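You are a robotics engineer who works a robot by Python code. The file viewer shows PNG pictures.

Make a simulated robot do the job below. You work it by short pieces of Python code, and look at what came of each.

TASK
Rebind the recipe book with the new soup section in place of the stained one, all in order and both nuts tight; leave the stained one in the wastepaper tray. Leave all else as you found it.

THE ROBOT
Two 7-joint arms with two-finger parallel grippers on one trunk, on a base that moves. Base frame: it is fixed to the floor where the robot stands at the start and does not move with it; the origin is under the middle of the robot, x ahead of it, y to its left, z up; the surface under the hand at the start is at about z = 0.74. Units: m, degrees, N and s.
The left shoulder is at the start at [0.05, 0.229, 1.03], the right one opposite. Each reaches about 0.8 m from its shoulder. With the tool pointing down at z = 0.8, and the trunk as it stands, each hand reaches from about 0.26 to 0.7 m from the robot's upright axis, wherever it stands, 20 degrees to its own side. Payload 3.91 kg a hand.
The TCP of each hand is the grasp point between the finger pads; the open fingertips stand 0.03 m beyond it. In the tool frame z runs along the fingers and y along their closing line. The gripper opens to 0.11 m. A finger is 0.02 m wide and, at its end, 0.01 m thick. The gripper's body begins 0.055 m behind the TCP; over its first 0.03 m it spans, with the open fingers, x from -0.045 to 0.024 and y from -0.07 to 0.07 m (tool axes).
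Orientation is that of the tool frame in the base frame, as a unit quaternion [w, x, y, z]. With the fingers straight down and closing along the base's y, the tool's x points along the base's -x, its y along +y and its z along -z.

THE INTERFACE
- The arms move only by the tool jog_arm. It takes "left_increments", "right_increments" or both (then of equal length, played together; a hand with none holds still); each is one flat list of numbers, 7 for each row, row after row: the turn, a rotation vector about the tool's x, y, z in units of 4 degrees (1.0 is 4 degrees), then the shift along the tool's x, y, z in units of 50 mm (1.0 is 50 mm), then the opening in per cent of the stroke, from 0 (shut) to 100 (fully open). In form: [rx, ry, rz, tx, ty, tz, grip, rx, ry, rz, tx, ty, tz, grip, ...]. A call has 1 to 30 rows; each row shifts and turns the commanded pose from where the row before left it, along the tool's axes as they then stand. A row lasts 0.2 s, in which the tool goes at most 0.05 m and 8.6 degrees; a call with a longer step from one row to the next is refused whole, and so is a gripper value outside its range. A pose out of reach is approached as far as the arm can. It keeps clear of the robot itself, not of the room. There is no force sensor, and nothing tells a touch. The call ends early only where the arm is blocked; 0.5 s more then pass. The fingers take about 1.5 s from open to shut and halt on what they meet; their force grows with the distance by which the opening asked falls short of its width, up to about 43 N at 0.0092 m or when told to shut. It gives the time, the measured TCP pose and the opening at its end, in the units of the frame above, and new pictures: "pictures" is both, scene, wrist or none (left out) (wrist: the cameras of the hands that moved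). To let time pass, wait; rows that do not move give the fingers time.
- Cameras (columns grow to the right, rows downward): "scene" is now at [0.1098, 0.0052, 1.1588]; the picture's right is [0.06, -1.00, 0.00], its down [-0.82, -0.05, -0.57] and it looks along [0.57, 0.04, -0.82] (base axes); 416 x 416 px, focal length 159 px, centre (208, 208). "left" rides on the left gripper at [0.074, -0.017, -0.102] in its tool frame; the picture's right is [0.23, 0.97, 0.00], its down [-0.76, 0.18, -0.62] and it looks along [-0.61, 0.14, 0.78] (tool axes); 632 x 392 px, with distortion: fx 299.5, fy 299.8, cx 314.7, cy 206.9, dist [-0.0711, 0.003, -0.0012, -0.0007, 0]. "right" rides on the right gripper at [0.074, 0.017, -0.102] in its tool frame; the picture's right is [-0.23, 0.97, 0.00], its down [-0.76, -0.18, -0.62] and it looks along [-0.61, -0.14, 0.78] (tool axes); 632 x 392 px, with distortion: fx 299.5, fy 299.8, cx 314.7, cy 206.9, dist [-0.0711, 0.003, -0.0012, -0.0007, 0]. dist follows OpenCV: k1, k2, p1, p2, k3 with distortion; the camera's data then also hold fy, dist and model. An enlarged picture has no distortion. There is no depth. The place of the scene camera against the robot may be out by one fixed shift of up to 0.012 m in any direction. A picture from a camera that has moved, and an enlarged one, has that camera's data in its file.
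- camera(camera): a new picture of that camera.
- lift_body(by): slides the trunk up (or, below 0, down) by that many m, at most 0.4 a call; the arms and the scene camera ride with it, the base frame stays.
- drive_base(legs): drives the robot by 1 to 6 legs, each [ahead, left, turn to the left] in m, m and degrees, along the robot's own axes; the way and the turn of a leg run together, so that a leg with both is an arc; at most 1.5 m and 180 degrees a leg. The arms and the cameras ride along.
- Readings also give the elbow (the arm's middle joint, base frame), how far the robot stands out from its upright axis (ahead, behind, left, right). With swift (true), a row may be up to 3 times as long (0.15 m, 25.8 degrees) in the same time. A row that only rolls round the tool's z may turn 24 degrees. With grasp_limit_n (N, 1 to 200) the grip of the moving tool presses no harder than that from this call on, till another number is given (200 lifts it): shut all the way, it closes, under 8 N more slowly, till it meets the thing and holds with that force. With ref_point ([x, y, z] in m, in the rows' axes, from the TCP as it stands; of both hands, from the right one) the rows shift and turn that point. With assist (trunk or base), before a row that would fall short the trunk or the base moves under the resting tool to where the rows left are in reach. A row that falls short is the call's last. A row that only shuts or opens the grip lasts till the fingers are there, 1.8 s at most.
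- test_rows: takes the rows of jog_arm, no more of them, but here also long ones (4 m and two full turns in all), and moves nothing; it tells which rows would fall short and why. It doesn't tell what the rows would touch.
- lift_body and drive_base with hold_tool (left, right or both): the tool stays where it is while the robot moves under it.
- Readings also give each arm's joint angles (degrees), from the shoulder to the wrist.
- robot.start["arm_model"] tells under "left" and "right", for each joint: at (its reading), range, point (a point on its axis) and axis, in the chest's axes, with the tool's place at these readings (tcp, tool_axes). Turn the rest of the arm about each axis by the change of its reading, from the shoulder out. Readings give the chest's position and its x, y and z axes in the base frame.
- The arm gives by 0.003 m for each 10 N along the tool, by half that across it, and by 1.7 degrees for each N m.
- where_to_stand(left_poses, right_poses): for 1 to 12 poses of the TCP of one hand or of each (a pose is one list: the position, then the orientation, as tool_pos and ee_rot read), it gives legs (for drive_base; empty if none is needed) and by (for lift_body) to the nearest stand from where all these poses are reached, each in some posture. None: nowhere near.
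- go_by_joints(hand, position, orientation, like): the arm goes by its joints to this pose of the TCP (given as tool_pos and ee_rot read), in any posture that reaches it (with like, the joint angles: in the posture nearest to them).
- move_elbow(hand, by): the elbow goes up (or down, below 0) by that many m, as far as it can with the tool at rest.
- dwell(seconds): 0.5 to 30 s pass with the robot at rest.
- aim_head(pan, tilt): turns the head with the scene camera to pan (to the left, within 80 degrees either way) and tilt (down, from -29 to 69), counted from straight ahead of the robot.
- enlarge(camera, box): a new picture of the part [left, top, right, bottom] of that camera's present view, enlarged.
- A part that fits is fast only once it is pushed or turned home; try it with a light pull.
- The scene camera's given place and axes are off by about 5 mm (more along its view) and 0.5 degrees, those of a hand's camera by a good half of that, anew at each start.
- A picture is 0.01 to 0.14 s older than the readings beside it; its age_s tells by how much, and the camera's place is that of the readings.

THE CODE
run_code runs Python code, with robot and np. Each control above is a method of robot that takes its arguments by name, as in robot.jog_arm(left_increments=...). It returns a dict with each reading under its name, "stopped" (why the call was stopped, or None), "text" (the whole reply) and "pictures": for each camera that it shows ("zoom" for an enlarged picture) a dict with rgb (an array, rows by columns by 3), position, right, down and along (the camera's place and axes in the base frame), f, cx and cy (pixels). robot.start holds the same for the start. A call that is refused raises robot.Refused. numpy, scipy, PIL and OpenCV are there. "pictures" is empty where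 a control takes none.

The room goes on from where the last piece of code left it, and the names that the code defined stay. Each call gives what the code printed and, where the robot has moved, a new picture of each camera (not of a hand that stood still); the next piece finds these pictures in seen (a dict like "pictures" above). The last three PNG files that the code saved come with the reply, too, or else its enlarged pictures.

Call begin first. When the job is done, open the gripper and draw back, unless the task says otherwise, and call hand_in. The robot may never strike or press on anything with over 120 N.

Request:
begin()

```text
The code runs in /workdir/runs/start0.
clock: 0.0
left_tool_pos: [0.457, 0.2422, 0.9831]
left_ee_rot: [0.0, 0.0, 1.0, 0.0]
left_width: 0.11
left_joint angles: [91.4, 47.1, -65.5, 97.9, -85.1, 115.2, -127.9]
left_elbow: [0.2728, 0.4447, 1.0445]
right_tool_pos: [0.5463, -0.1832, 0.9536]
right_ee_rot: [0.001, 0.0, 1.0, 0.0]
right_width: 0.1103
right_joint angles: [89.0, 28.5, -65.9, 73.8, -97.9, 112.3, -136.4]
right_elbow: [0.331, -0.3628, 1.0336]
trunk travel left (down, up): [-0.25, 0.253]
robot x, y, heading: [0.0, -0.0003, -0.2]
stands out: [0.595, 0.295, 0.515, 0.434]
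chest position: [-0.001, -0.0004, 1.0305]
chest axes: [[1.0, 0.0, 0.0], [0.0, 1.0, 0.0], [0.0, 0.0, 1.0]]
head pan, tilt: [3.7, 55.3]
at 0 s; pictures: scene, right, left
```

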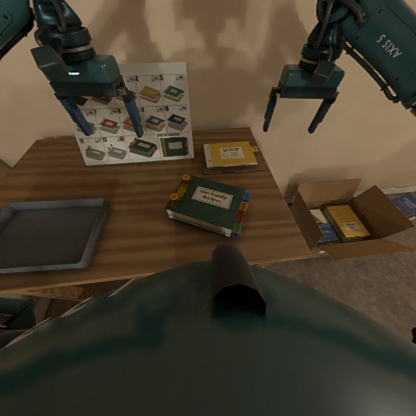

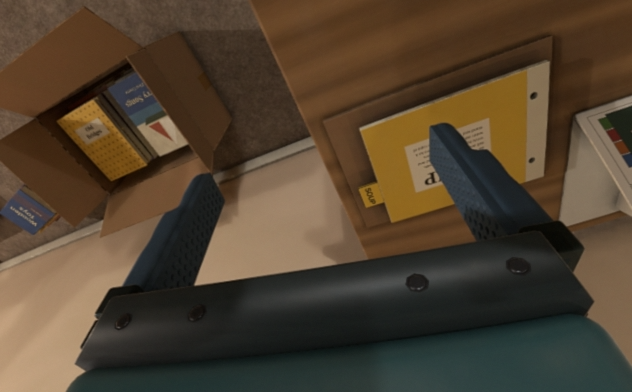

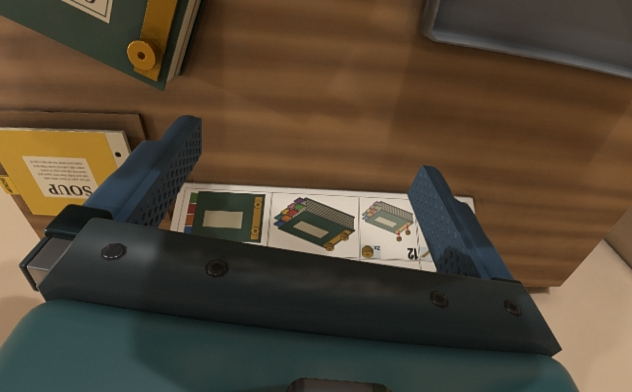

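```python
print(robot.start.keys())
print(robot.start['text'] if 'text' in robot.start else '')
r=robot.enlarge(camera='scene',box=[60,50,200,190])
r=robot.enlarge(camera='scene',box=[150,130,280,260])
print(robot.start['arm_model'])
```

```text
dict_keys(['stopped', 'text', 'clock', 'left_tool_pos', 'left_ee_rot', 'left_width', 'left_joint angles', 'left_elbow', 'right_tool_pos', 'right_ee_rot', 'right_width', 'right_joint angles', 'right_elbow', 'trunk travel left (down, up)', 'robot x, y, heading', 'stands out', 'chest position', 'chest axes', 'head pan, tilt', 'pictures', 'arm_model'])
clock: 0.0
left_tool_pos: [0.457, 0.2422, 0.9831]
left_ee_rot: [0.0, 0.0, 1.0, 0.0]
left_width: 0.11
left_joint angles: [91.4, 47.1, -65.5, 97.9, -85.1, 115.2, -127.9]
left_elbow: [0.2728, 0.4447, 1.0445]
right_tool_pos: [0.5463, -0.1832, 0.9536]
right_ee_rot: [0.001, 0.0, 1.0, 0.0]
right_width: 0.1103
right_joint angles: [89.0, 28.5, -65.9, 73.8, -97.9, 112.3, -136.4]
right_elbow: [0.331, -0.3628, 1.0336]
trunk travel left (down, up): [-0.25, 0.253]
robot x, y, heading: [0.0, -0.0003, -0.2]
stands out: [0.595, 0.295, 0.515, 0.434]
chest position: [-0.001, -0.0004, 1.0305]
chest axes: [[1.0, 0.0, 0.0], [0.0, 1.0, 0.0], [0.0, 0.0, 1.0]]
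head pan, tilt: [3.7, 55.3]
{'left': {'at': [91.43, 47.07, -65.46, 97.89, -85.15, 115.16, -127.87], 'range': [[-66.0, 170.0], [-23.0, 147.0], [-147.0, 147.0], [2.0, 144.0], [-164.0, 164.0], [-115.0, 115.0], [-172.0, 172.0]], 'point': [[0.05, 0.1646, 0.0], [0.05, 0.229, 0.0], [0.1133, 0.2971, 0.0016], [0.2742, 0.4436, 0.0139], [0.3428, 0.3878, 0.0563], [0.4562, 0.2421, 0.143], [0.4562, 0.2421, 0.088]], 'axis': [[0.0, -1.0, 0.0], [-0.0249, 0.0, 0.9997], [-0.6809, -0.7322, -0.017], [0.3267, -0.2829, -0.9018], [-0.5558, 0.7142, -0.4254], [0.7893, 0.614, -0.0004], [0.0002, 0.0005, 1.0]], 'slides': [False, False, False, False, False, False, False], 'tcp': [0.4562, 0.242, -0.047], 'tool_axes': [[-1.0, -0.0002, 0.0002], [-0.0002, 1.0, -0.0005], [-0.0002, -0.0005, -1.0]]}, 'right': {'at': [88.97, 28.48, -65.94, 73.79, -97.88, 112.31, -136.43], 'range': [[-66.0, 170.0], [-23.0, 147.0], [-147.0, 147.0], [2.0, 144.0], [-164.0, 164.0], [-115.0, 115.0], [-172.0, 172.0]], 'point': [[0.05, -0.1646, 0.0], [0.05, -0.229, 0.0], [0.1317, -0.2733, -0.0015], [0.3313, -0.3607, 0.0031], [0.4101, -0.3132, 0.037], [0.5468, -0.1831, 0.1145], [0.5468, -0.1831, 0.0595]], 'axis': [[0.0, -1.0, 0.0], [-0.0179, 0.0, -0.9998], [0.8789, -0.4768, -0.0157], [-0.178, -0.3584, 0.9164], [0.6704, 0.6376, 0.3796], [-0.6892, 0.7246, 0.0], [0.0, -0.0001, -1.0]], 'slides': [False, False, False, False, False, False, False], 'tcp': [0.5468, -0.1831, -0.0755], 'tool_axes': [[-1.0, 0.0001, 0.0], [0.0001, 1.0, -0.0001], [0.0, -0.0001, -1.0]]}}
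at 0 s; pictures: 002_zoom.png, 003_zoom.png
```

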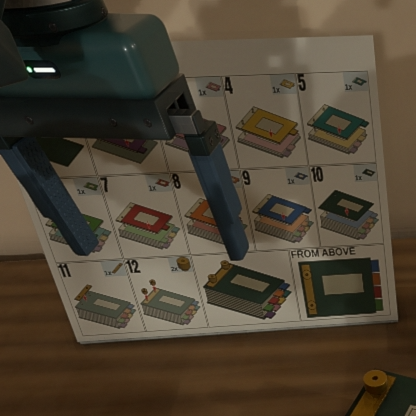

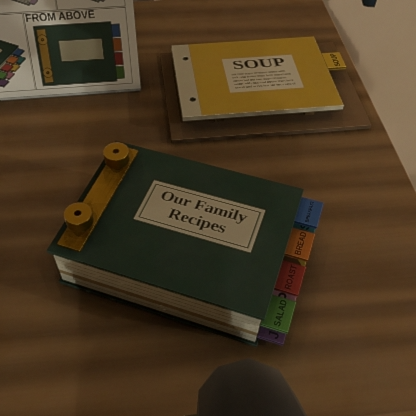

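```python
import numpy as np, cv2
from scipy.spatial.transform import Rotation as Rot
from PIL import Image
S={'last':robot.start}
def q2R(q): return Rot.from_quat([q[1],q[2],q[3],q[0]]).as_matrix()
def R2q(R):
    q=Rot.from_matrix(R).as_quat(); return [q[3],q[0],q[1],q[2]]
def upd(r):
    if 'left_tool_pos' in r: S['last']=r
    return r
def pose(h):
    r=S['last']; return np.array(r[h+'_tool_pos'],float), q2R(r[h+'_ee_rot'])
def width(h): return S['last'][h+'_width']
G={'left':100,'right':100}
CMD={h:pose(h) for h in ['left','right']}
def Rz(a): return Rot.from_euler('z',a,degrees=True).as_matrix()
def Ry(a): return Rot.from_euler('y',a,degrees=True).as_matrix()
def Rx(a): return Rot.from_euler('x',a,degrees=True).as_matrix()
RD=np.diag([-1.,1,-1])
def down(yaw=0): return Rz(yaw)@RD
def rows_to(p0,R0,p1,R1,g,step=0.04,astep=8.0,n=None):
    rv=Rot.from_matrix(R0.T@R1).as_rotvec()
    d=np.array(p1)-p0
    if n is None: n=max(1,int(np.ceil(np.linalg.norm(d)/step)),int(np.ceil(np.degrees(np.linalg.norm(rv))/astep)))
    rows=[];R=R0.copy()
    for i in range(n):
        t=R.T@(d/n)
        rows.append(list(np.degrees(rv/n)/4)+list(t/0.05)+[g])
        R=R@Rot.from_rotvec(rv/n).as_matrix()
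    return rows
def flat(rows): return [float(x) for r in rows for x in r]
def jog(h,rows,**kw):
    r=None
    for i in range(0,len(rows),30):
        r=upd(robot.jog_arm(**{h+'_increments':flat(rows[i:i+30])},**kw))
        if r['stopped']: print('STOPPED',r['stopped']); break
    return r
def show(h):
    p,R=pose(h); r=S['last']
    print(h,np.round(p,4),'x',np.round(R[:,0],3),'y',np.round(R[:,1],3),'z',np.round(R[:,2],3),'w',width(h),'j',r[h+'_joint angles'],'t',r['clock'])
def move(h,p,R=None,g=None,step=0.04,astep=8.0,quiet=False,**kw):
    p0,R0=pose(h)
    if R is None: R=R0
    if g is not None: G[h]=g
    r=jog(h,rows_to(p0,R0,np.array(p,float),R,G[h],step,astep),**kw)
    if not quiet: show(h)
    return r
def path(h,wps,step=0.04,astep=8.0,test=False,**kw):
    p0,R0=pose(h); rows=[]
    for p,R in wps:
        p=np.array(p,float)
        if R is None: R=R0
        rows+=rows_to(p0,R0,p,R,G[h],step,astep); p0,R0=p,R
    if test:
        print(robot.test_rows(**{h+'_increments':flat(rows[:30])})['text']); return
    r=jog(h,rows,**kw); show(h); return r
def grip(h,g,**kw):
    G[h]=g
    r=jog(h,[[0,0,0,0,0,0,g]],**kw); show(h); return r
r=move('left',[0.40,0.42,1.02],down(0))
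r=robot.enlarge(camera='scene',box=[60,50,200,190])
print({k:v for k,v in r['pictures']['zoom'].items() if k!='rgb'}, r['pictures']['zoom']['rgb'].shape)
r=robot.enlarge(camera='scene',box=[60,55,130,125])
r=robot.enlarge(camera='scene',box=[125,55,195,125])
```

```text
left [0.3989 0.4213 1.0205] x [-1.  0. -0.] y [ 0.     1.    -0.002] z [ 0.    -0.002 -1.   ] w 0.11 j [113.6, 73.3, -85.7, 96.3, -79.3, 115.7, -154.2] t 1.5
{'position': array([0.1099, 0.0051, 1.1608]), 'right': array([ 6.470e-02, -9.979e-01, -1.000e-04]), 'down': array([-0.8204, -0.0531, -0.5693]), 'along': array([ 0.5681,  0.0369, -0.8221]), 'f': 471.2, 'cx': 439.8, 'cy': 469.5, 'age_s': 0.101} (416, 416, 3)
at 2 s; pictures: scene, left, 005_zoom.png, 006_zoom.png, 007_zoom.png
```

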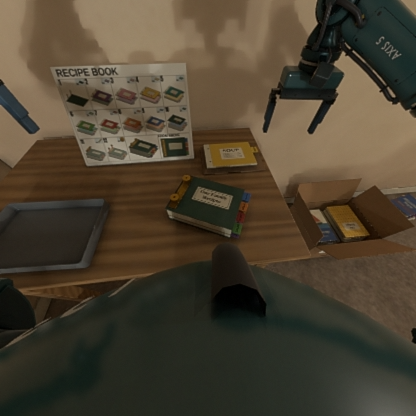

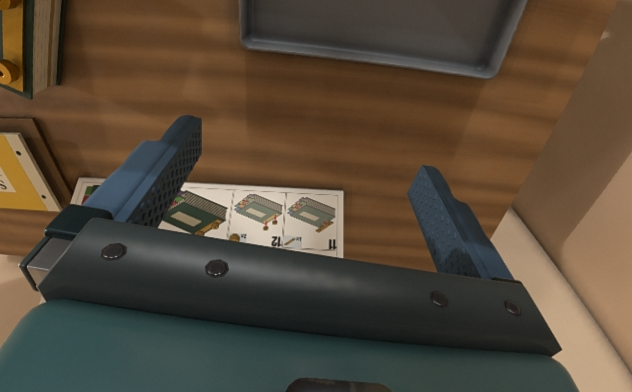

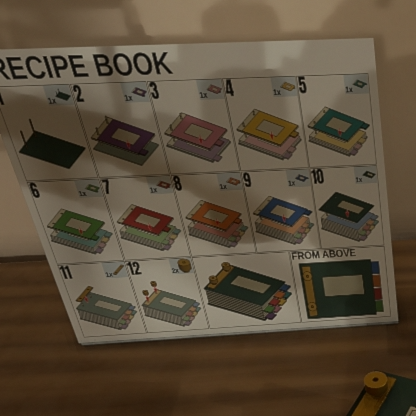

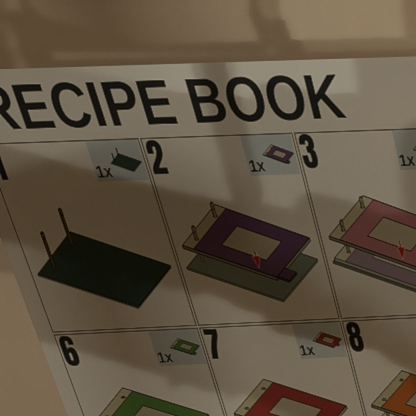

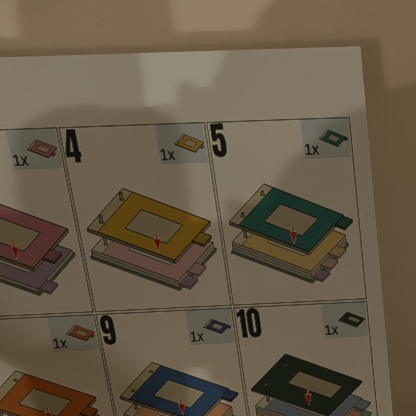

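```python
def ray(c,u,v):
    if 'dist' in c and c['dist'] is not None and np.any(np.array(c['dist'])!=0):
        K=np.array([[c['f'],0,c['cx']],[0,c.get('fy',c['f']),c['cy']],[0,0,1.]])
        x,y=cv2.undistortPoints(np.array([[[u,v]]],float),K,np.array(c['dist'],float))[0,0]
    else:
        x=(u-c['cx'])/c['f'];y=(v-c['cy'])/c.get('fy',c['f'])
    d=x*np.array(c['right'])+y*np.array(c['down'])+np.array(c['along'])
    return np.array(c['position'],float),d/np.linalg.norm(d)
def onz(c,u,v,z):
    o,d=ray(c,u,v); return o+d*(z-o[2])/d[2]
def proj(c,P):
    P=np.atleast_2d(P)-np.array(c['position'])
    x=P@np.array(c['right']);y=P@np.array(c['down']);z=P@np.array(c['along'])
    x=x/z;y=y/z
    if 'dist' in c and c['dist'] is not None:
        k1,k2,p1,p2,k3=c['dist'];r2=x*x+y*y;f=1+k1*r2+k2*r2**2+k3*r2**3
        x,y=x*f+2*p1*x*y+p2*(r2+2*x*x),y*f+p1*(r2+2*y*y)+2*p2*x*y
    return np.c_[x*c['f']+c['cx'],y*c.get('fy',c['f'])+c['cy']]
def tri(obs):
    A=np.zeros((3,3));b=np.zeros(3);rs=[]
    for c,u,v in obs:
        o,d=ray(c,u,v);M=np.eye(3)-np.outer(d,d);A+=M;b+=M@o;rs.append((o,M))
    P=np.linalg.solve(A,b)
    return P,[round(float(np.linalg.norm(M@(P-o))),4) for o,M in rs]
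print({k:v for k,v in seen['left'].items() if k!='rgb'})
sc=seen['scene']
for n,(u,v,z) in dict(nutA=(186,177,.8),nutB=(174,196,.8),cFR=(243,188,.785),cNR=(231,229,.785),cNL=(166,208,.785),soupFL=(204,144,.75),soupNR=(257,163,.75),tFR=(249,127,.74),tNR=(311,257,.74),trayFR=(107,200,.76),trayNR=(89,265,.76),sheetR=(194,158,.74),sheetL=(85,166,.74),tFL=(37,139,.74),tN=(20,289,.74)).items():
    print(n,np.round(onz(sc,u,v,z),3))
Z={}
Z['a']=robot.enlarge(camera='scene',box=[160,170,230,240])['pictures']['zoom']
Z['b']=robot.enlarge(camera='scene',box=[200,175,270,245])['pictures']['zoom']
Z['c']=robot.enlarge(camera='scene',box=[196,120,266,190])['pictures']['zoom']
```

```text
{'position': array([0.3263, 0.4041, 1.1232]), 'right': array([-0.2262,  0.9741, -0.0029]), 'down': array([0.7609, 0.1786, 0.6239]), 'along': array([ 0.6082,  0.1389, -0.7815]), 'f': 299.5, 'cx': 314.7, 'cy': 206.9, 'fy': 299.8, 'dist': array([-0.0711,  0.003 , -0.0012, -0.0007,  0.    ]), 'model': 'radial', 'age_s': 0.102}
nutA [0.475 0.099 0.8  ]
nutB [0.395 0.123 0.8  ]
cFR [ 0.453 -0.083  0.785]
cNR [ 0.306 -0.043  0.785]
cNL [0.362 0.143 0.785]
soupFL [0.732 0.063 0.75 ]
soupNR [ 0.62  -0.154  0.75 ]
tFR [ 0.905 -0.148  0.74 ]
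tNR [ 0.26  -0.259  0.74 ]
trayFR [0.397 0.346 0.76 ]
trayNR [0.198 0.304 0.76 ]
sheetR [0.648 0.098 0.74 ]
sheetL [0.571 0.522 0.74 ]
tFL [0.737 0.837 0.74 ]
tN [0.137 0.456 0.74 ]
at 2 s; pictures: 009_zoom.png, 010_zoom.png, 011_zoom.png
```

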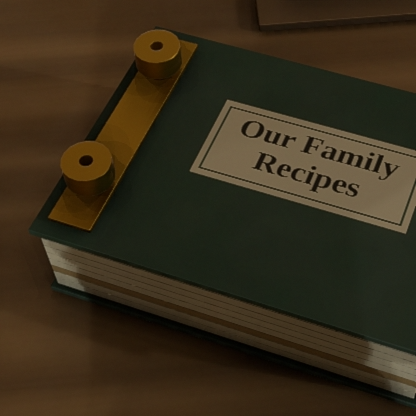

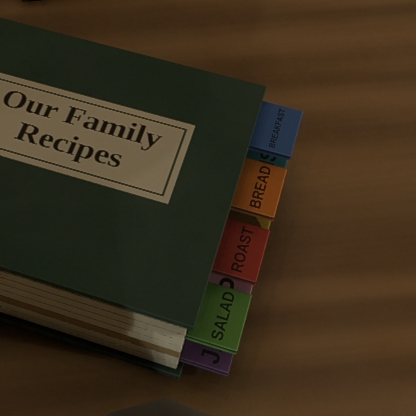

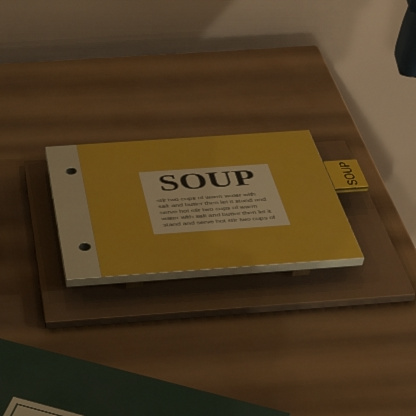

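```python
P={}
def snap(name,cam):
    r=robot.camera(camera=cam); c=r['pictures'][cam]
    if cam!='scene': c['tool']=pose(cam)
    c['cam']=cam; P[name]=c; return c
def zoom(name,cam,box):
    r=robot.enlarge(camera=cam,box=[int(b) for b in box]); c=r['pictures']['zoom']
    if cam!='scene': c['tool']=pose(cam)
    c['cam']=cam; P[name]=c; return c
def save(name,c,box=None,s=2,grid=0,gain=1.0):
    im=c['rgb'] if isinstance(c,dict) else c
    if box is None: box=[0,0,im.shape[1],im.shape[0]]
    x0,y0,x1,y1=[int(b) for b in box]
    im=cv2.resize(im[y0:y1,x0:x1],None,fx=s,fy=s,interpolation=cv2.INTER_CUBIC)
    im=np.clip(255*(im/255.)**(1/gain),0,255).astype(np.uint8).copy()
    if grid:
        for x in range((x0//grid+1)*grid,x1,grid):
            X=int((x-x0+.5)*s); cv2.line(im,(X,0),(X,8),(255,255,255),1); cv2.putText(im,str(x),(X-12,20),0,0.35,(255,255,0),1)
        for y in range((y0//grid+1)*grid,y1,grid):
            Y=int((y-y0+.5)*s); cv2.line(im,(0,Y),(8,Y),(255,255,255),1); cv2.putText(im,str(y),(10,Y+4),0,0.35,(255,255,0),1)
    Image.fromarray(im).save(name+'.png')
path('right',[([0.42,-0.06,0.96],down(75))],test=True)
path('right',[([0.42,-0.06,0.96],down(75))])
c=snap('r1','right')
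```

```text
right hand would fall short: row 10 (row 10: joint 6, 7 at its end (1 is at the shoulder); short by 0.016 m and 7.0 degrees; another posture of the arm reaches the last pose; with assist the robot looks for a place from which the rows are in reach)
right [ 0.4297 -0.0724  0.9614] x [-0.377 -0.926 -0.001] y [-0.926  0.377  0.002] z [-0.001  0.002 -1.   ] w 0.1103 j [85.5, 22.1, -63.4, 98.8, -90.4, 115.3, -172.3] t 4.1
at 4 s; pictures: scene, right
```

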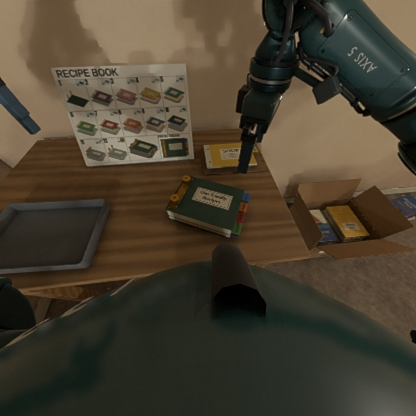

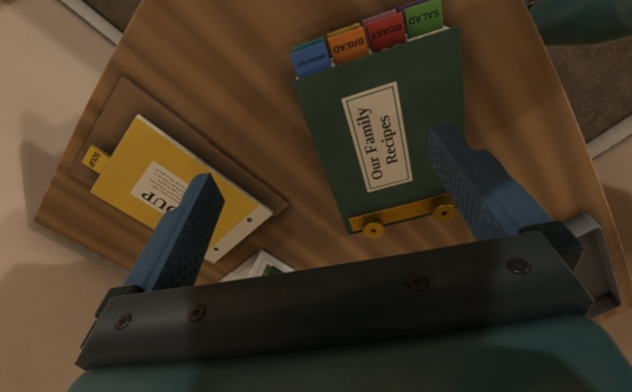

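```python
AM=robot.start['arm_model']
def fk(h,q,full=False):
    m=AM[h]; R=np.eye(3); t=np.zeros(3); pts=[]
    for i in range(7):
        a=np.array(m['axis'][i]);a=a/np.linalg.norm(a);p=np.array(m['point'][i])
        pts.append(R@p+t)
        Ri=Rot.from_rotvec(a*np.radians(q[i]-m['at'][i])).as_matrix()
        t=t+R@(p-Ri@p); R=R@Ri
    T=np.array(m['tool_axes']).T
    if full: return R@np.array(m['tcp'])+t,R@T,pts
    return R@np.array(m['tcp'])+t,R@T
def chest():
    r=S['last']; return np.array(r['chest position']),np.array(r['chest axes']).T
from scipy.optimize import least_squares
def ik(h,p,R,q0=None,ch=None,w=0.0005):
    cp,cR=chest() if ch is None else ch
    pl=cR.T@(np.array(p)-cp);Rl=cR.T@R
    rg=np.array(AM[h]['range']);
    if q0 is None:q0=S['last'][h+'_joint angles']
    q0=np.clip(np.array(q0,float),rg[:,0]+1.1,rg[:,1]-1.1)
    def f(q):
        a,b=fk(h,q); return np.r_[(a-pl)*10,Rot.from_matrix(b.T@Rl).as_rotvec(),w*np.radians(q-q0)*10]
    s=least_squares(f,q0,bounds=(rg[:,0]+1,rg[:,1]-1))
    e=f(s.x); return np.round(s.x,1),round(float(np.linalg.norm(e[:3])/10),4),round(float(np.degrees(np.linalg.norm(e[3:6]))),2)
cp,cR=chest();a,b=fk('right',S['last']['right_joint angles']);print(cR@a+cp,pose('right')[0],cp)
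zoom('z1','right',[280,0,480,125]);zoom('z2','right',[320,160,480,260]);zoom('z3','right',[60,70,300,270])
print(P['z1']['rgb'].shape,P['z3']['rgb'].shape)
```

```text
[ 0.42979914 -0.07262441  0.96142155] [ 0.4297 -0.0724  0.9614] [-5.0000e-04 -1.4000e-03  1.0376e+00]
(389, 632, 3) (389, 632, 3)
at 4 s; pictures: 016_zoom.png, 017_zoom.png, 018_zoom.png
```

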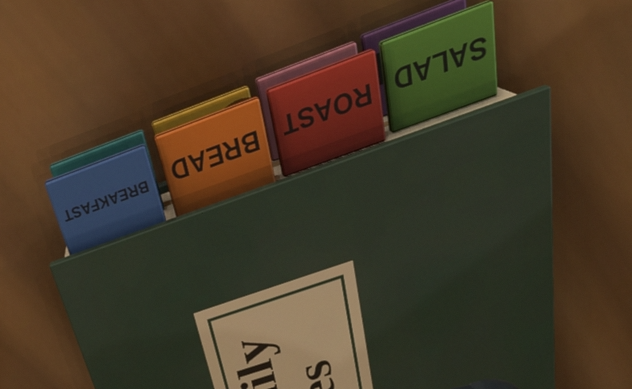

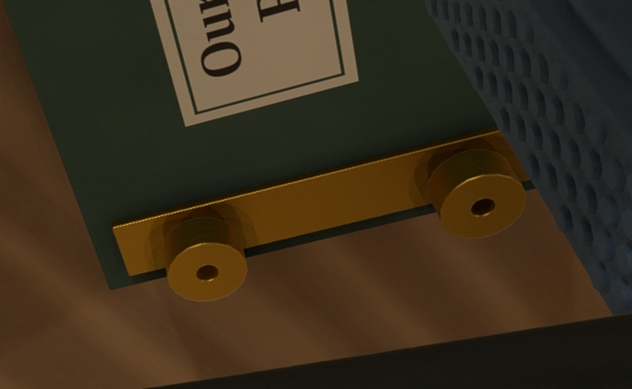

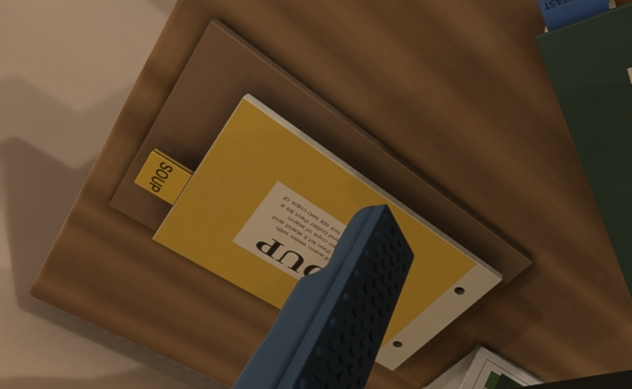

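```python
print(tri([(Z['a'],156,46),(P['z2'],207,272)]))
print(tri([(Z['a'],87,160),(P['z2'],483,207)]))
print('coverFR',tri([(Z['b'],265,86),(P['z1'],50,264)]))
print('coverNR',tri([(Z['b'],192,329),(P['z1'],550,87)]))
print('blue out far',tri([(Z['b'],302,110),(P['z1'],47,181)]))
print('blue out near',tri([(Z['b'],291,156),(P['z1'],145,147)]))
print('green out near',tri([(Z['b'],237,349),(P['z1'],493,2)]))
print('strip far in',tri([(Z['a'],197,43),(P['z2'],113,226)]))
print('soup hole far',tri([(Z['c'],71,171),(P['z3'],397,344)]))
print('soup hole near',tri([(Z['c'],85,246),(P['z3'],459,291)]))
print('soup NR',tri([(Z['c'],363,258),(P['z3'],244,98)]))
print('soup FR',tri([(Z['c'],309,130),(P['z3'],153,239)]))
print('soup NL',tri([(Z['c'],65,280),(P['z3'],499,281)]))
print('board NL',tri([(Z['c'],45,323),(P['z3'],531,263)]))
r=upd(robot.lift_body(by=0.10));show('right');show('left')
move('right',[0.36,-0.10,0.92],down(40))
snap('r2','right')
```

```text
(array([0.46854705, 0.09857545, 0.80709312]), [0.0032, 0.0032])
(array([0.3902111 , 0.12136992, 0.80734169]), [0.0039, 0.0039])
coverFR (array([ 0.44817063, -0.08508683,  0.78702833]), [0.0032, 0.0032])
coverNR (array([ 0.30506349, -0.04245499,  0.78517081]), [0.0047, 0.0047])
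blue out far (array([ 0.43501318, -0.1036962 ,  0.78426561]), [0.0032, 0.0032])
blue out near (array([ 0.40581522, -0.09495972,  0.7832809 ]), [0.0043, 0.0043])
green out near (array([ 0.3059793 , -0.06550098,  0.76550741]), [0.0046, 0.0046])
strip far in (array([0.48921615, 0.08035735, 0.78962446]), [0.0027, 0.0027])
soup hole far (array([0.69318582, 0.0440112 , 0.75660833]), [0.0021, 0.0021])
soup hole near (array([0.61188588, 0.02999142, 0.75798809]), [0.0026, 0.0026])
soup NR (array([ 0.61220048, -0.14981665,  0.75697504]), [0.003, 0.003])
soup FR (array([ 0.74742559, -0.1260042 ,  0.76054363]), [0.0021, 0.0021])
soup NL (array([0.58361022, 0.04158178, 0.75385442]), [0.0033, 0.0033])
board NL (array([0.56479048, 0.05355954, 0.73368619]), [0.0033, 0.0033])
right [ 0.4301 -0.0716  1.0612] x [-0.377 -0.926  0.003] y [-0.926  0.377 -0.001] z [-0.001 -0.003 -1.   ] w 0.1103 j [86.3, 22.3, -63.8, 98.6, -89.8, 115.1, -172.3] t 6.0
left [0.3989 0.4205 1.1199] x [-1.     0.002 -0.   ] y [ 0.002  1.    -0.002] z [-0.    -0.002 -1.   ] w 0.11 j [115.4, 73.4, -88.5, 96.7, -79.0, 114.7, -154.2] t 6.0
right [ 0.3581 -0.1004  0.9191] x [-0.763 -0.646  0.001] y [-0.646  0.763  0.003] z [-0.003  0.001 -1.   ] w 0.1103 j [78.2, 36.2, -83.2, 120.8, -98.1, 94.5, -136.6] t 7.5
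at 7 s; pictures: scene, right, left
```

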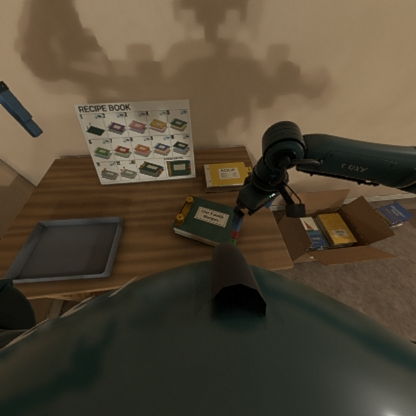

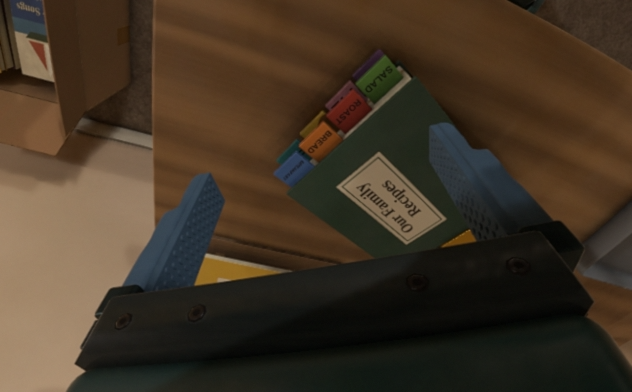

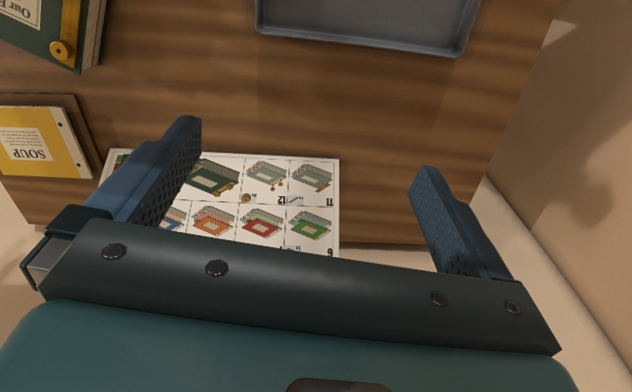

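```python
def tl(yaw,tilt): return Rz(yaw)@Ry(-tilt)@RD
zoom('z4','right',[260,35,460,215])
print(ik('right',[0.36,-0.17,0.83],tl(65,45)))
path('right',[([0.36,-0.19,0.88],tl(60,30)),([0.36,-0.18,0.83],tl(65,45))],test=True)
```

```text
(array([  98.6,   65.6, -139.8,  126.2, -122.6,   10. , -171. ]), 0.0, 0.01)
every row is in reach
at 7 s; pictures: scene, 023_zoom.png
```

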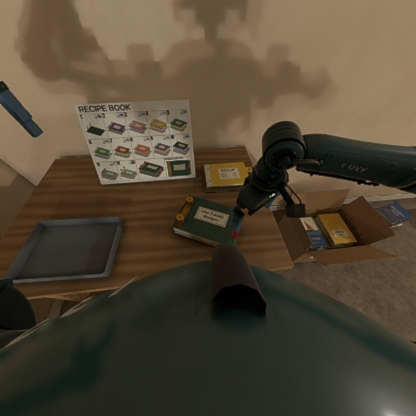

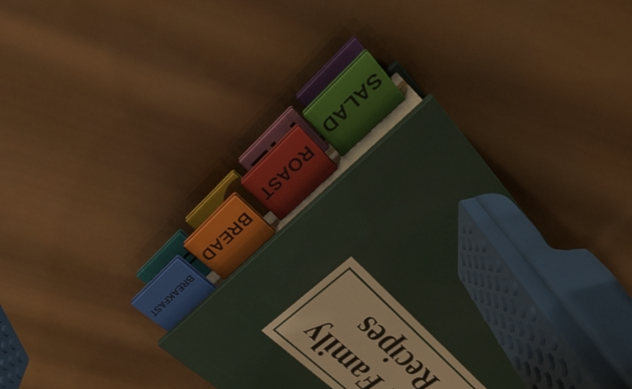

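```python
path('right',[([0.36,-0.19,0.88],tl(60,30)),([0.36,-0.18,0.83],tl(65,45))])
c=snap('r3','right')
uv=proj(c,[[0.365,-0.08,0.77]])[0];print(uv)
zoom('z5','right',[uv[0]-130,uv[1]-80,uv[0]+130,uv[1]+80])
```

```text
right [ 0.3609 -0.1803  0.8284] x [-0.298 -0.637 -0.711] y [-0.905  0.425 -0.002] z [ 0.304  0.643 -0.703] w 0.1103 j [104.5, 64.8, -146.5, 125.5, -119.0, 6.5, -173.7] t 10.3
[373.89376446 123.46090715]
at 10 s; pictures: scene, right, 028_zoom.png
```

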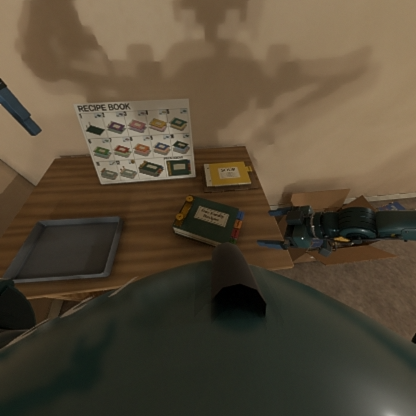

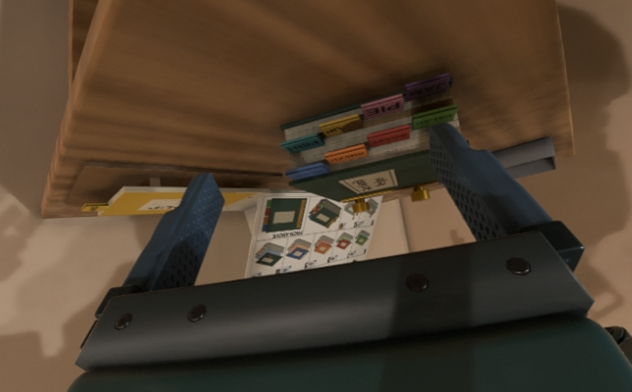

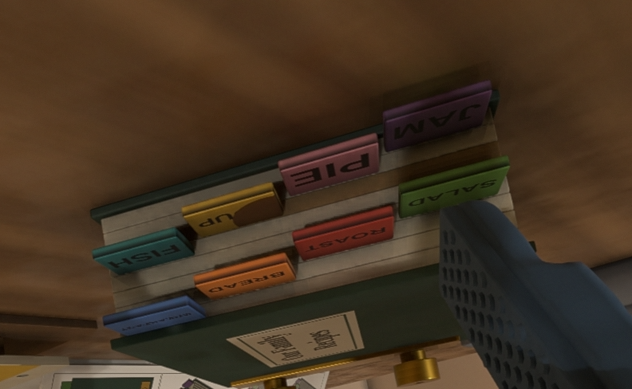

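```python
zoom('z6','right',[275,105,385,195]);zoom('z7','right',[355,65,465,155]);zoom('z8','right',[60,160,260,240])
for k in ['z6','z7','z8']: print(P[k]['rgb'].shape,P[k]['f'])
save('a',P['z6'],s=2,grid=50,gain=1.5);save('b',P['z7'],s=2,grid=50,gain=1.5);save('c',P['z8'],s=2,grid=50,gain=1.5)
```

```text
(389, 632, 3) 1281.5
(389, 632, 3) 1230.9
(389, 632, 3) 881.1
at 10 s; pictures: a.png, b.png, c.png
```

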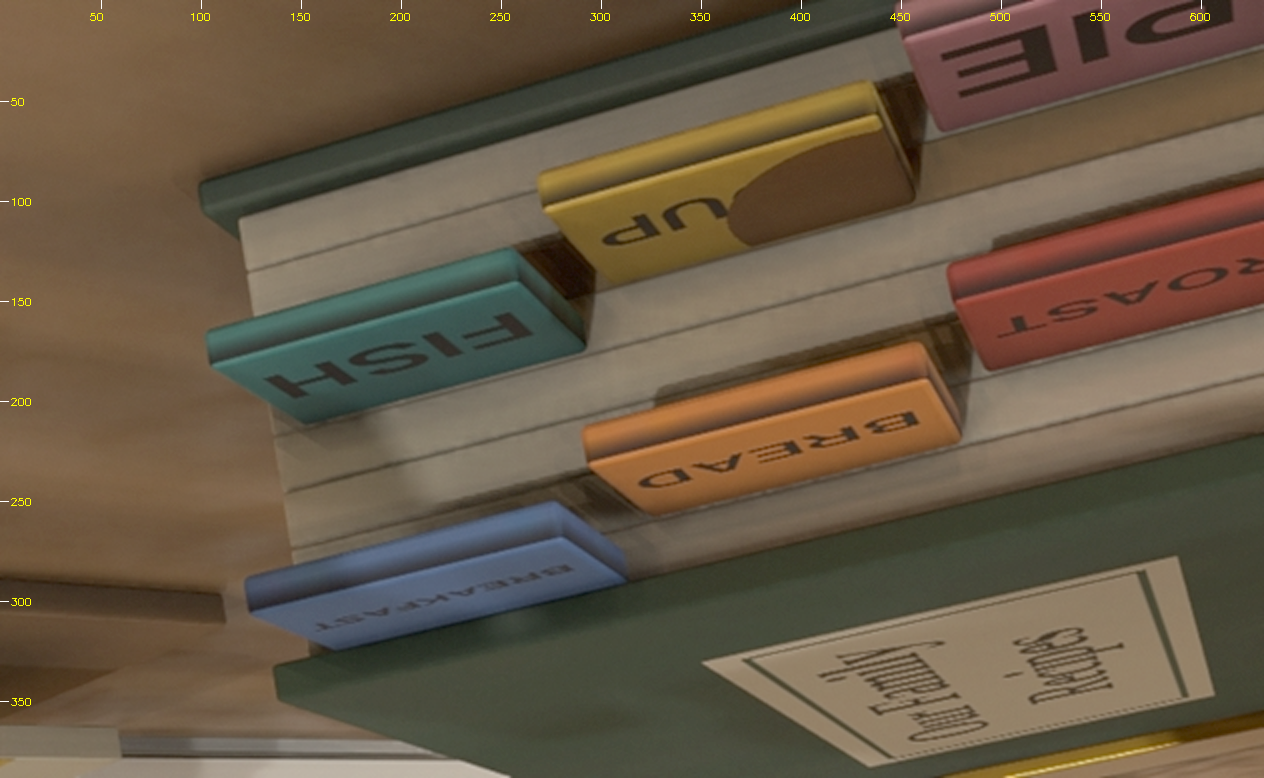

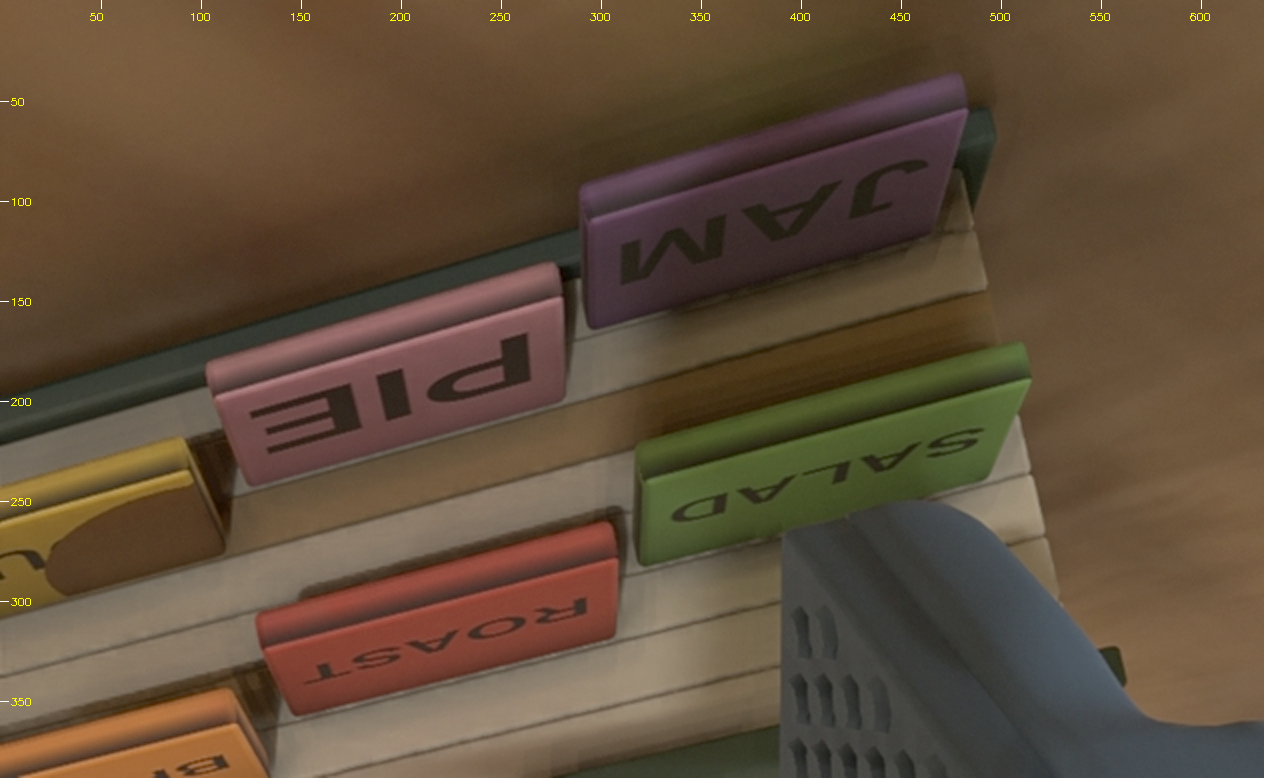

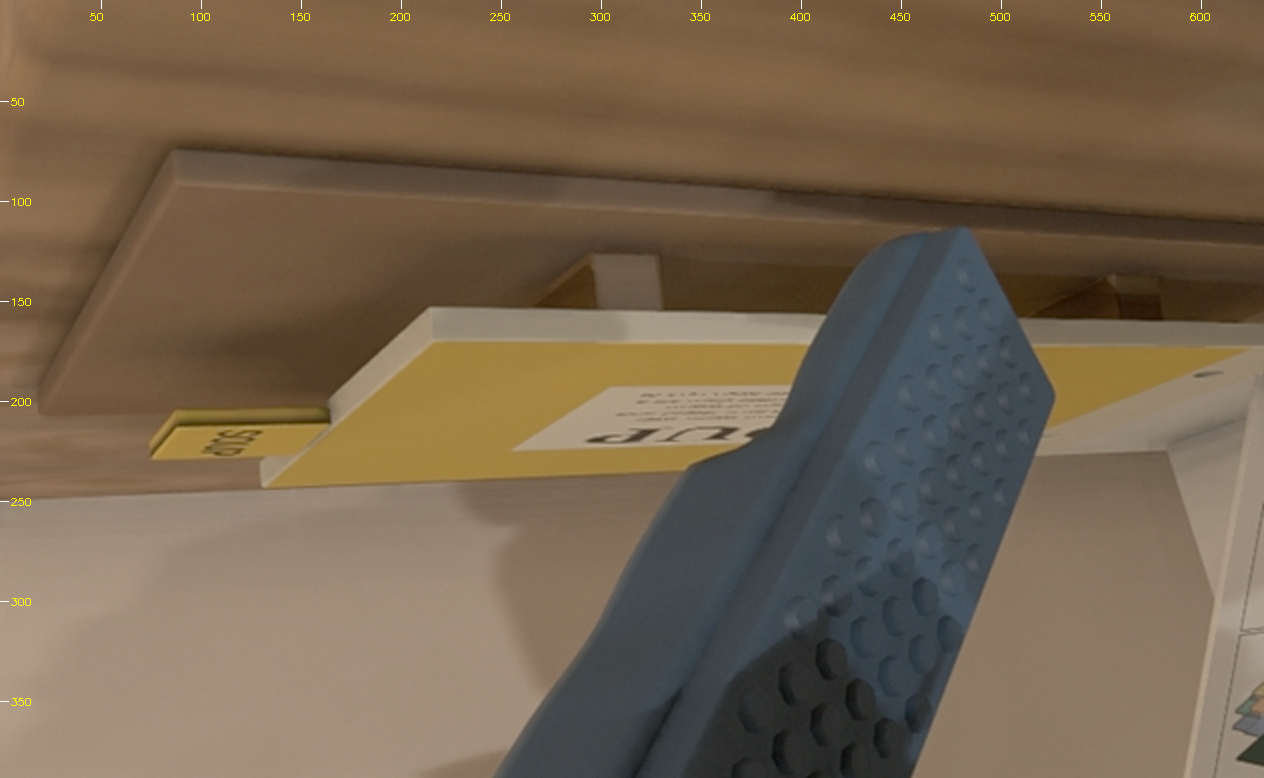

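```python
CP={'left':np.array([0.074,-0.017,-0.102]),'right':np.array([0.074,0.017,-0.102])}
def lookpose(h,T,R,d,u=315,v=110):
    c=P['r1'] if h=='right' else P['l0']
    o,dd=ray(c,u,v); dt=c['tool'][1].T@dd
    return np.array(T)-R@(CP[h]+dt*d)
def zoomat(name,cam,T,half=0.06):
    c=snap(name+'_f',cam); uv=proj(c,[T])[0]; d=np.linalg.norm(np.array(T)-c['position'])
    w=half/d*c['f']; hh=w*0.62 if cam!='scene' else w
    H,W=c['rgb'].shape[:2]
    return zoom(name,cam,[max(0,uv[0]-w),max(0,uv[1]-hh),min(W,uv[0]+w),min(H,uv[1]+hh)])
snap('l0','left')
LB=np.array([0.405,0.02,0.787])
path('right',[([0.36,-0.19,0.90],tl(55,25)),([0.37,-0.10,0.93],tl(45,0))])
views=[(55,10,0.24),(0,0,0.26),(-45,-15,0.23),(-100,0,0.26),(-150,-10,0.24),(-190,0,0.25)]
for i,(y,t,d) in enumerate(views):
    R=tl(y,t);p=lookpose('right',LB,R,d)
    print(y,t,np.round(p,3),ik('right',p,R))
```

```text
right [ 0.371  -0.0978  0.9327] x [-0.709 -0.705  0.003] y [-0.705  0.709 -0.003] z [-0.    -0.004 -1.   ] w 0.1103 j [114.5, 29.3, -119.9, 118.2, -77.8, 65.7, -144.4] t 12.1
55 10 [ 0.387 -0.003  0.907] (array([ 108. ,   16.7, -116.9,  111.3,  -87.1,   56. , -143.4]), 0.0, 0.0)
0 0 [0.391 0.023 0.929] (array([ 113.1,    5.8, -118. ,   99.7,  -69.1,   62.8,  -97. ]), 0.0, 0.0)
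-45 -15 [0.424 0.003 0.898] (array([ 108.1,   11.3, -124. ,   90.9,  -53.6,   55.8,  -74.7]), 0.0, 0.0)
-100 0 [0.411 0.034 0.929] (array([ 130.6,  -11.8, -140.7,   93.8,  -32.6,   44.6,  -20.4]), 0.0, 0.0)
-150 -10 [0.394 0.012 0.909] (array([ 149.6,  -22. , -146. ,  123.4, -163. ,    6.4, -171. ]), 0.0384, 23.28)
-190 0 [0.415 0.016 0.919] (array([ 138.7,  -11.1, -146. ,  120.6, -143.3,   14.5, -171. ]), 0.022, 31.67)
at 12 s; pictures: scene, right
```

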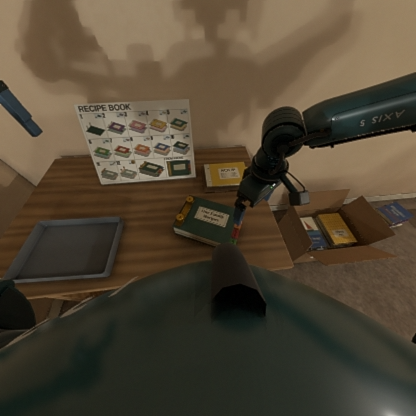

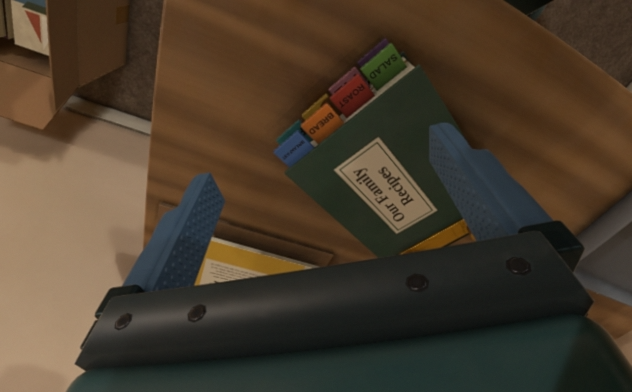

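```python
views=[(55,15,0.24),(0,0,0.27),(-45,-15,0.23),(-100,10,0.26),(-150,-10,0.24),(-190,0,0.25)]
for i,(y,t,d) in enumerate(views):
    R=tl(y,t);p=lookpose('right',LB,R,d)
    path('right',[(p,R)]); upd(robot.dwell(seconds=0.5)); show('right')
    zoomat('cr%d'%i,'right',LB,0.09)
```

```text
right [ 0.3814 -0.0111  0.9051] x [-0.549 -0.795 -0.259] y [-0.824  0.567  0.007] z [ 0.141  0.217 -0.966] w 0.1103 j [107.9, 20.7, -118.2, 116.5, -94.0, 51.5, -139.7] t 13.2
right [ 0.3815 -0.0113  0.9052] x [-0.551 -0.794 -0.257] y [-0.823  0.569  0.007] z [ 0.141  0.215 -0.966] w 0.1103 j [107.9, 20.8, -118.2, 116.5, -94.0, 51.5, -139.7] t 13.7
right [0.3864 0.026  0.9355] x [-1.     0.    -0.006] y [-0.     1.     0.002] z [ 0.006  0.002 -1.   ] w 0.1103 j [111.1, 7.3, -114.0, 100.6, -71.9, 66.4, -94.9] t 15.7
right [0.3862 0.0259 0.9355] x [-1.     0.    -0.004] y [-0.     1.     0.002] z [ 0.004  0.002 -1.   ] w 0.1103 j [111.1, 7.4, -114.0, 100.6, -71.9, 66.5, -94.8] t 16.2
right [0.4235 0.0015 0.8981] x [-0.681  0.686  0.257] y [ 0.71   0.705 -0.002] z [-0.182  0.181 -0.966] w 0.1103 j [103.0, 14.4, -117.1, 91.1, -61.3, 60.9, -70.8] t 17.8
right [0.4236 0.0014 0.898 ] x [-0.681  0.686  0.257] y [ 0.71   0.705 -0.002] z [-0.182  0.181 -0.966] w 0.1103 j [103.0, 14.4, -117.1, 91.1, -61.3, 60.9, -70.8] t 18.3
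right [0.4156 0.0553 0.9244] x [ 0.172  0.97  -0.169] y [ 0.984 -0.176 -0.003] z [-0.033 -0.165 -0.986] w 0.1103 j [115.0, -9.8, -125.0, 81.2, -55.6, 69.1, -6.4] t 20.3
right [0.4155 0.0552 0.9243] x [ 0.167  0.972 -0.167] y [ 0.985 -0.17  -0.005] z [-0.034 -0.164 -0.986] w 0.1103 j [115.0, -9.8, -125.0, 81.3, -55.6, 69.0, -6.6] t 20.8
right [0.393  0.0125 0.9094] x [0.852 0.495 0.172] y [ 0.502 -0.865  0.003] z [ 0.151  0.084 -0.985] w 0.1103 j [128.2, -3.3, -136.8, 108.4, -65.1, 34.3, 56.7] t 22.6
right [0.3929 0.0128 0.9094] x [0.851 0.496 0.172] y [ 0.503 -0.864  0.003] z [ 0.151  0.084 -0.985] w 0.1103 j [128.2, -3.3, -136.8, 108.3, -65.0, 34.5, 56.5] t 23.1
right [0.4147 0.0165 0.9204] x [ 0.983 -0.181  0.   ] y [-0.181 -0.983  0.   ] z [ 0. -0. -1.] w 0.1103 j [122.7, -2.2, -133.2, 95.1, -51.0, 50.3, 79.9] t 24.6
right [0.4145 0.0165 0.9202] x [ 0.984 -0.177 -0.   ] y [-0.177 -0.984 -0.002] z [ 0.     0.002 -1.   ] w 0.1103 j [122.7, -2.2, -133.3, 95.2, -51.0, 50.3, 79.8] t 25.1
at 25 s; pictures: scene, right, 051_zoom.png, 055_zoom.png, 059_zoom.png
```

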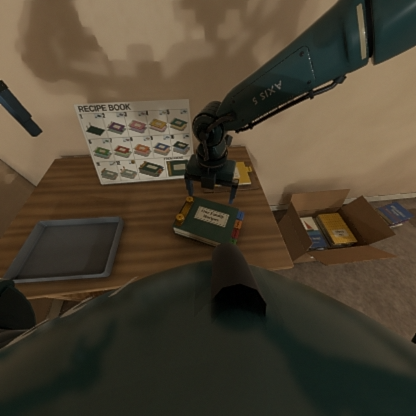

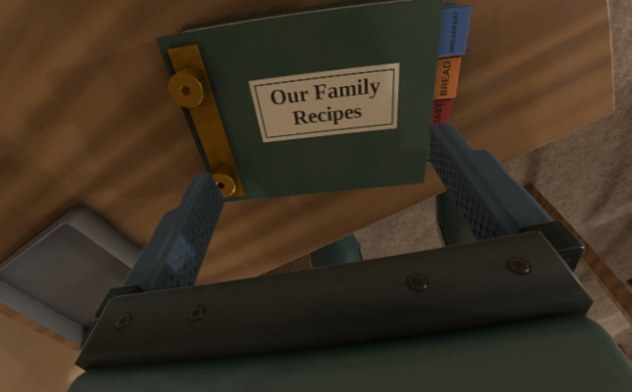

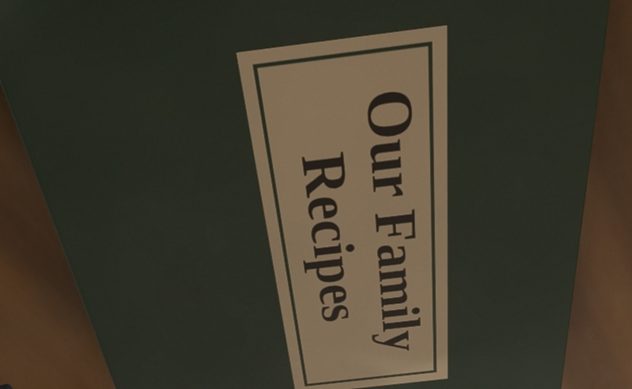

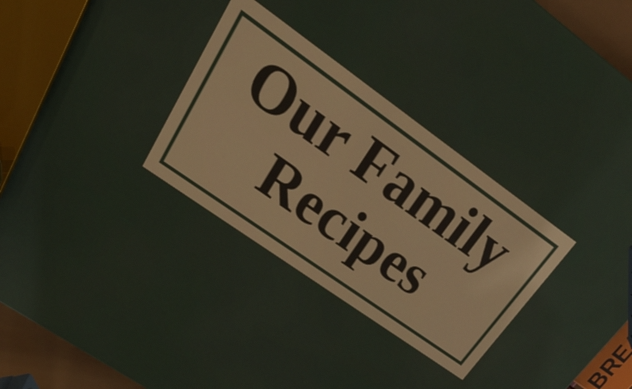

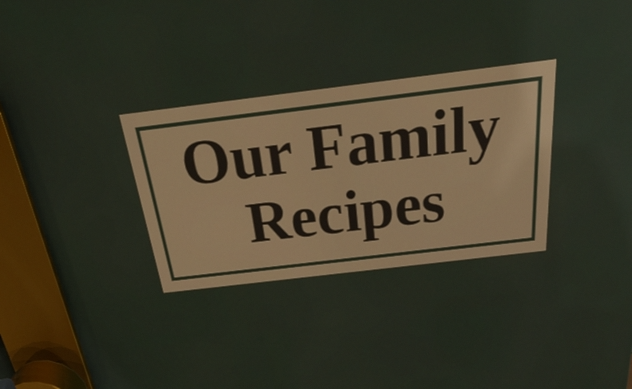

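```python
path('right',[([0.42,-0.12,0.95],tl(-100,0)),([0.42,-0.30,0.95],tl(0,0))])
q=None
viewsL=[(0,0,0.27),(-55,15,0.24),(45,-15,0.23),(100,10,0.26),(150,-10,0.24),(190,0,0.25)]
for i,(y,t,d) in enumerate(viewsL):
    R=tl(y,t);p=lookpose('left',LB,R,d)
    s=ik('left',p,R,q);q=s[0];print(y,t,np.round(p,3),s)
show('left')
```

```text
right [ 0.4219 -0.301   0.951 ] x [-1.    -0.004 -0.004] y [-0.004  1.    -0.006] z [ 0.004 -0.006 -1.   ] w 0.1103 j [115.7, 61.8, -121.3, 111.2, -82.2, 78.2, -134.9] t 30.6
0 0 [0.387 0.015 0.938] (array([ 88.7,  19.3, -90.8, 106. , -91.5,  89.2, -93.3]), 0.0, 0.0)
-55 15 [0.38  0.051 0.903] (array([  86.7,   34.3,  -97. ,  120.9, -105.3,   71.2, -146. ]), 0.0, 0.0)
45 -15 [0.424 0.036 0.898] (array([ 85.6,  25.4, -94.9,  95. , -80.7,  77.6, -67.2]), 0.0, 0.0)
100 10 [ 0.416 -0.018  0.924] (array([  95.8,    5.2, -102. ,   88.2,  -83.4,   88.8,    1.7]), 0.0, 0.0)
150 -10 [0.395 0.029 0.909] (array([  90.1,   24.9,  -98.3,  113.5, -102. ,   77.3,   60.4]), 0.0, 0.0)
190 0 [0.416 0.025 0.919] (array([ 90.3,  20. , -95.8, 100.9, -90.8,  84.3,  90.9]), 0.0, 0.0)
left [0.3981 0.4213 1.1194] x [-1.     0.002 -0.   ] y [ 0.002  1.    -0.002] z [-0.    -0.002 -1.   ] w 0.11 j [112.4, 73.9, -85.6, 97.3, -79.8, 114.7, -154.0] t 30.6
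at 31 s; pictures: scene, right
```

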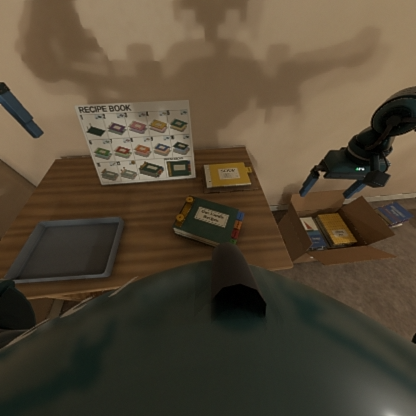

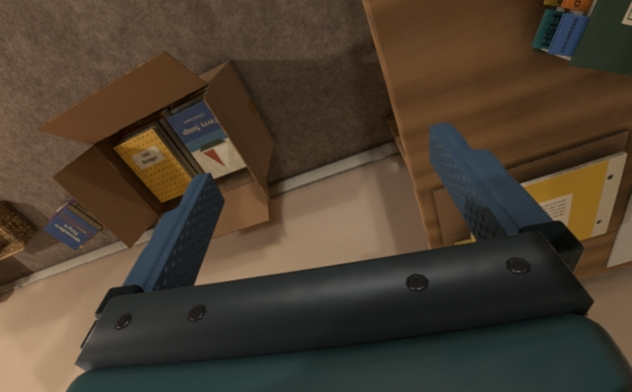

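```python
path('left',[([0.39,0.2,0.98],tl(0,0))])
for i,(y,t,d) in enumerate(viewsL):
    R=tl(y,t);p=lookpose('left',LB,R,d)
    path('left',[(p,R)]); upd(robot.dwell(seconds=0.5)); print('err',np.round((pose('left')[0]-p)*1000,1),np.round(np.degrees(Rot.from_matrix(pose('left')[1]@R.T).as_rotvec()),2))
    zoomat('cl%d'%i,'left',LB,0.1)
def rect(c,z,x0,x1,y0,y1,res=0.00025,O=None,A=None):
    # picture: up=+x, left=+y   (or in frame O,A)
    xs=np.arange(x1,x0,-res);ys=np.arange(y1,y0,-res)
    X,Y=np.meshgrid(xs,ys,indexing='ij');W=np.c_[X.ravel(),Y.ravel(),np.full(X.size,z)]
    if O is not None: W=W@A.T+O
    uv=proj(c,W).astype(np.float32)
    im=cv2.remap(c['rgb'],uv[:,0].reshape(X.shape),uv[:,1].reshape(X.shape),cv2.INTER_CUBIC)
    return im
ims=[rect(P[k],0.787,0.35,0.46,-0.05,0.09,0.0005) for k in ['cr%d'%i for i in range(6)]+['cl%d'%i for i in range(6)]]
save('a',np.vstack([np.hstack(ims[i:i+4]) for i in (0,4,8)]),s=1,gain=1.4)
```

```text
left [0.3917 0.199  0.9798] x [-1.  0.  0.] y [0. 1. 0.] z [ 0.  0. -1.] w 0.11 j [99.4, 52.8, -94.1, 118.7, -83.4, 90.4, -114.1] t 32.4
left [0.3889 0.0146 0.9392] x [-1.     0.002  0.002] y [ 0.002  1.    -0.   ] z [-0.002  0.    -1.   ] w 0.11 j [94.5, 18.9, -96.7, 105.4, -87.2, 84.0, -93.8] t 33.9
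err [2.1 0.1 1. ] [-0.11  0.   -0.11]
left [0.3791 0.0508 0.9028] x [-0.557  0.79  -0.255] y [0.817 0.577 0.005] z [ 0.151 -0.205 -0.967] w 0.11 j [90.5, 33.8, -100.9, 121.1, -104.0, 68.5, -144.8] t 36.3
err [-1.2  0.1 -0.8] [0.3  0.1  0.38]
left [0.4229 0.0356 0.899 ] x [-0.686 -0.681  0.258] y [-0.706  0.708 -0.007] z [-0.178 -0.187 -0.966] w 0.11 j [87.0, 25.6, -95.1, 95.5, -79.6, 77.5, -67.3] t 39.9
err [-1.1 -0.7  1.3] [-0.26 -0.3   0.01]
left [ 0.4162 -0.018   0.9229] x [ 0.171 -0.969 -0.179] y [-0.985 -0.174  0.004] z [-0.035  0.175 -0.984] w 0.11 j [96.5, 5.1, -101.6, 87.9, -82.6, 89.7, 1.4] t 42.3
err [ 0.2  0.1 -0.7] [ 0.33  0.22 -0.13]
left [0.3948 0.029  0.9089] x [ 0.854 -0.491  0.172] y [-0.498 -0.867  0.002] z [ 0.148 -0.087 -0.985] w 0.11 j [95.1, 24.3, -103.1, 113.5, -99.0, 72.9, 61.1] t 44.7
err [-0.   0.  -0.1] [ 0.1   0.11 -0.02]
left [0.4151 0.0258 0.9195] x [ 0.984  0.177 -0.003] y [ 0.177 -0.984  0.006] z [-0.001 -0.006 -1.   ] w 0.11 j [94.1, 20.0, -99.6, 101.2, -87.8, 80.9, 90.9] t 46.8
err [-0.6  0.2  0. ] [-0.45 -0.15 -0.02]
at 47 s; pictures: scene, left, a.png
```

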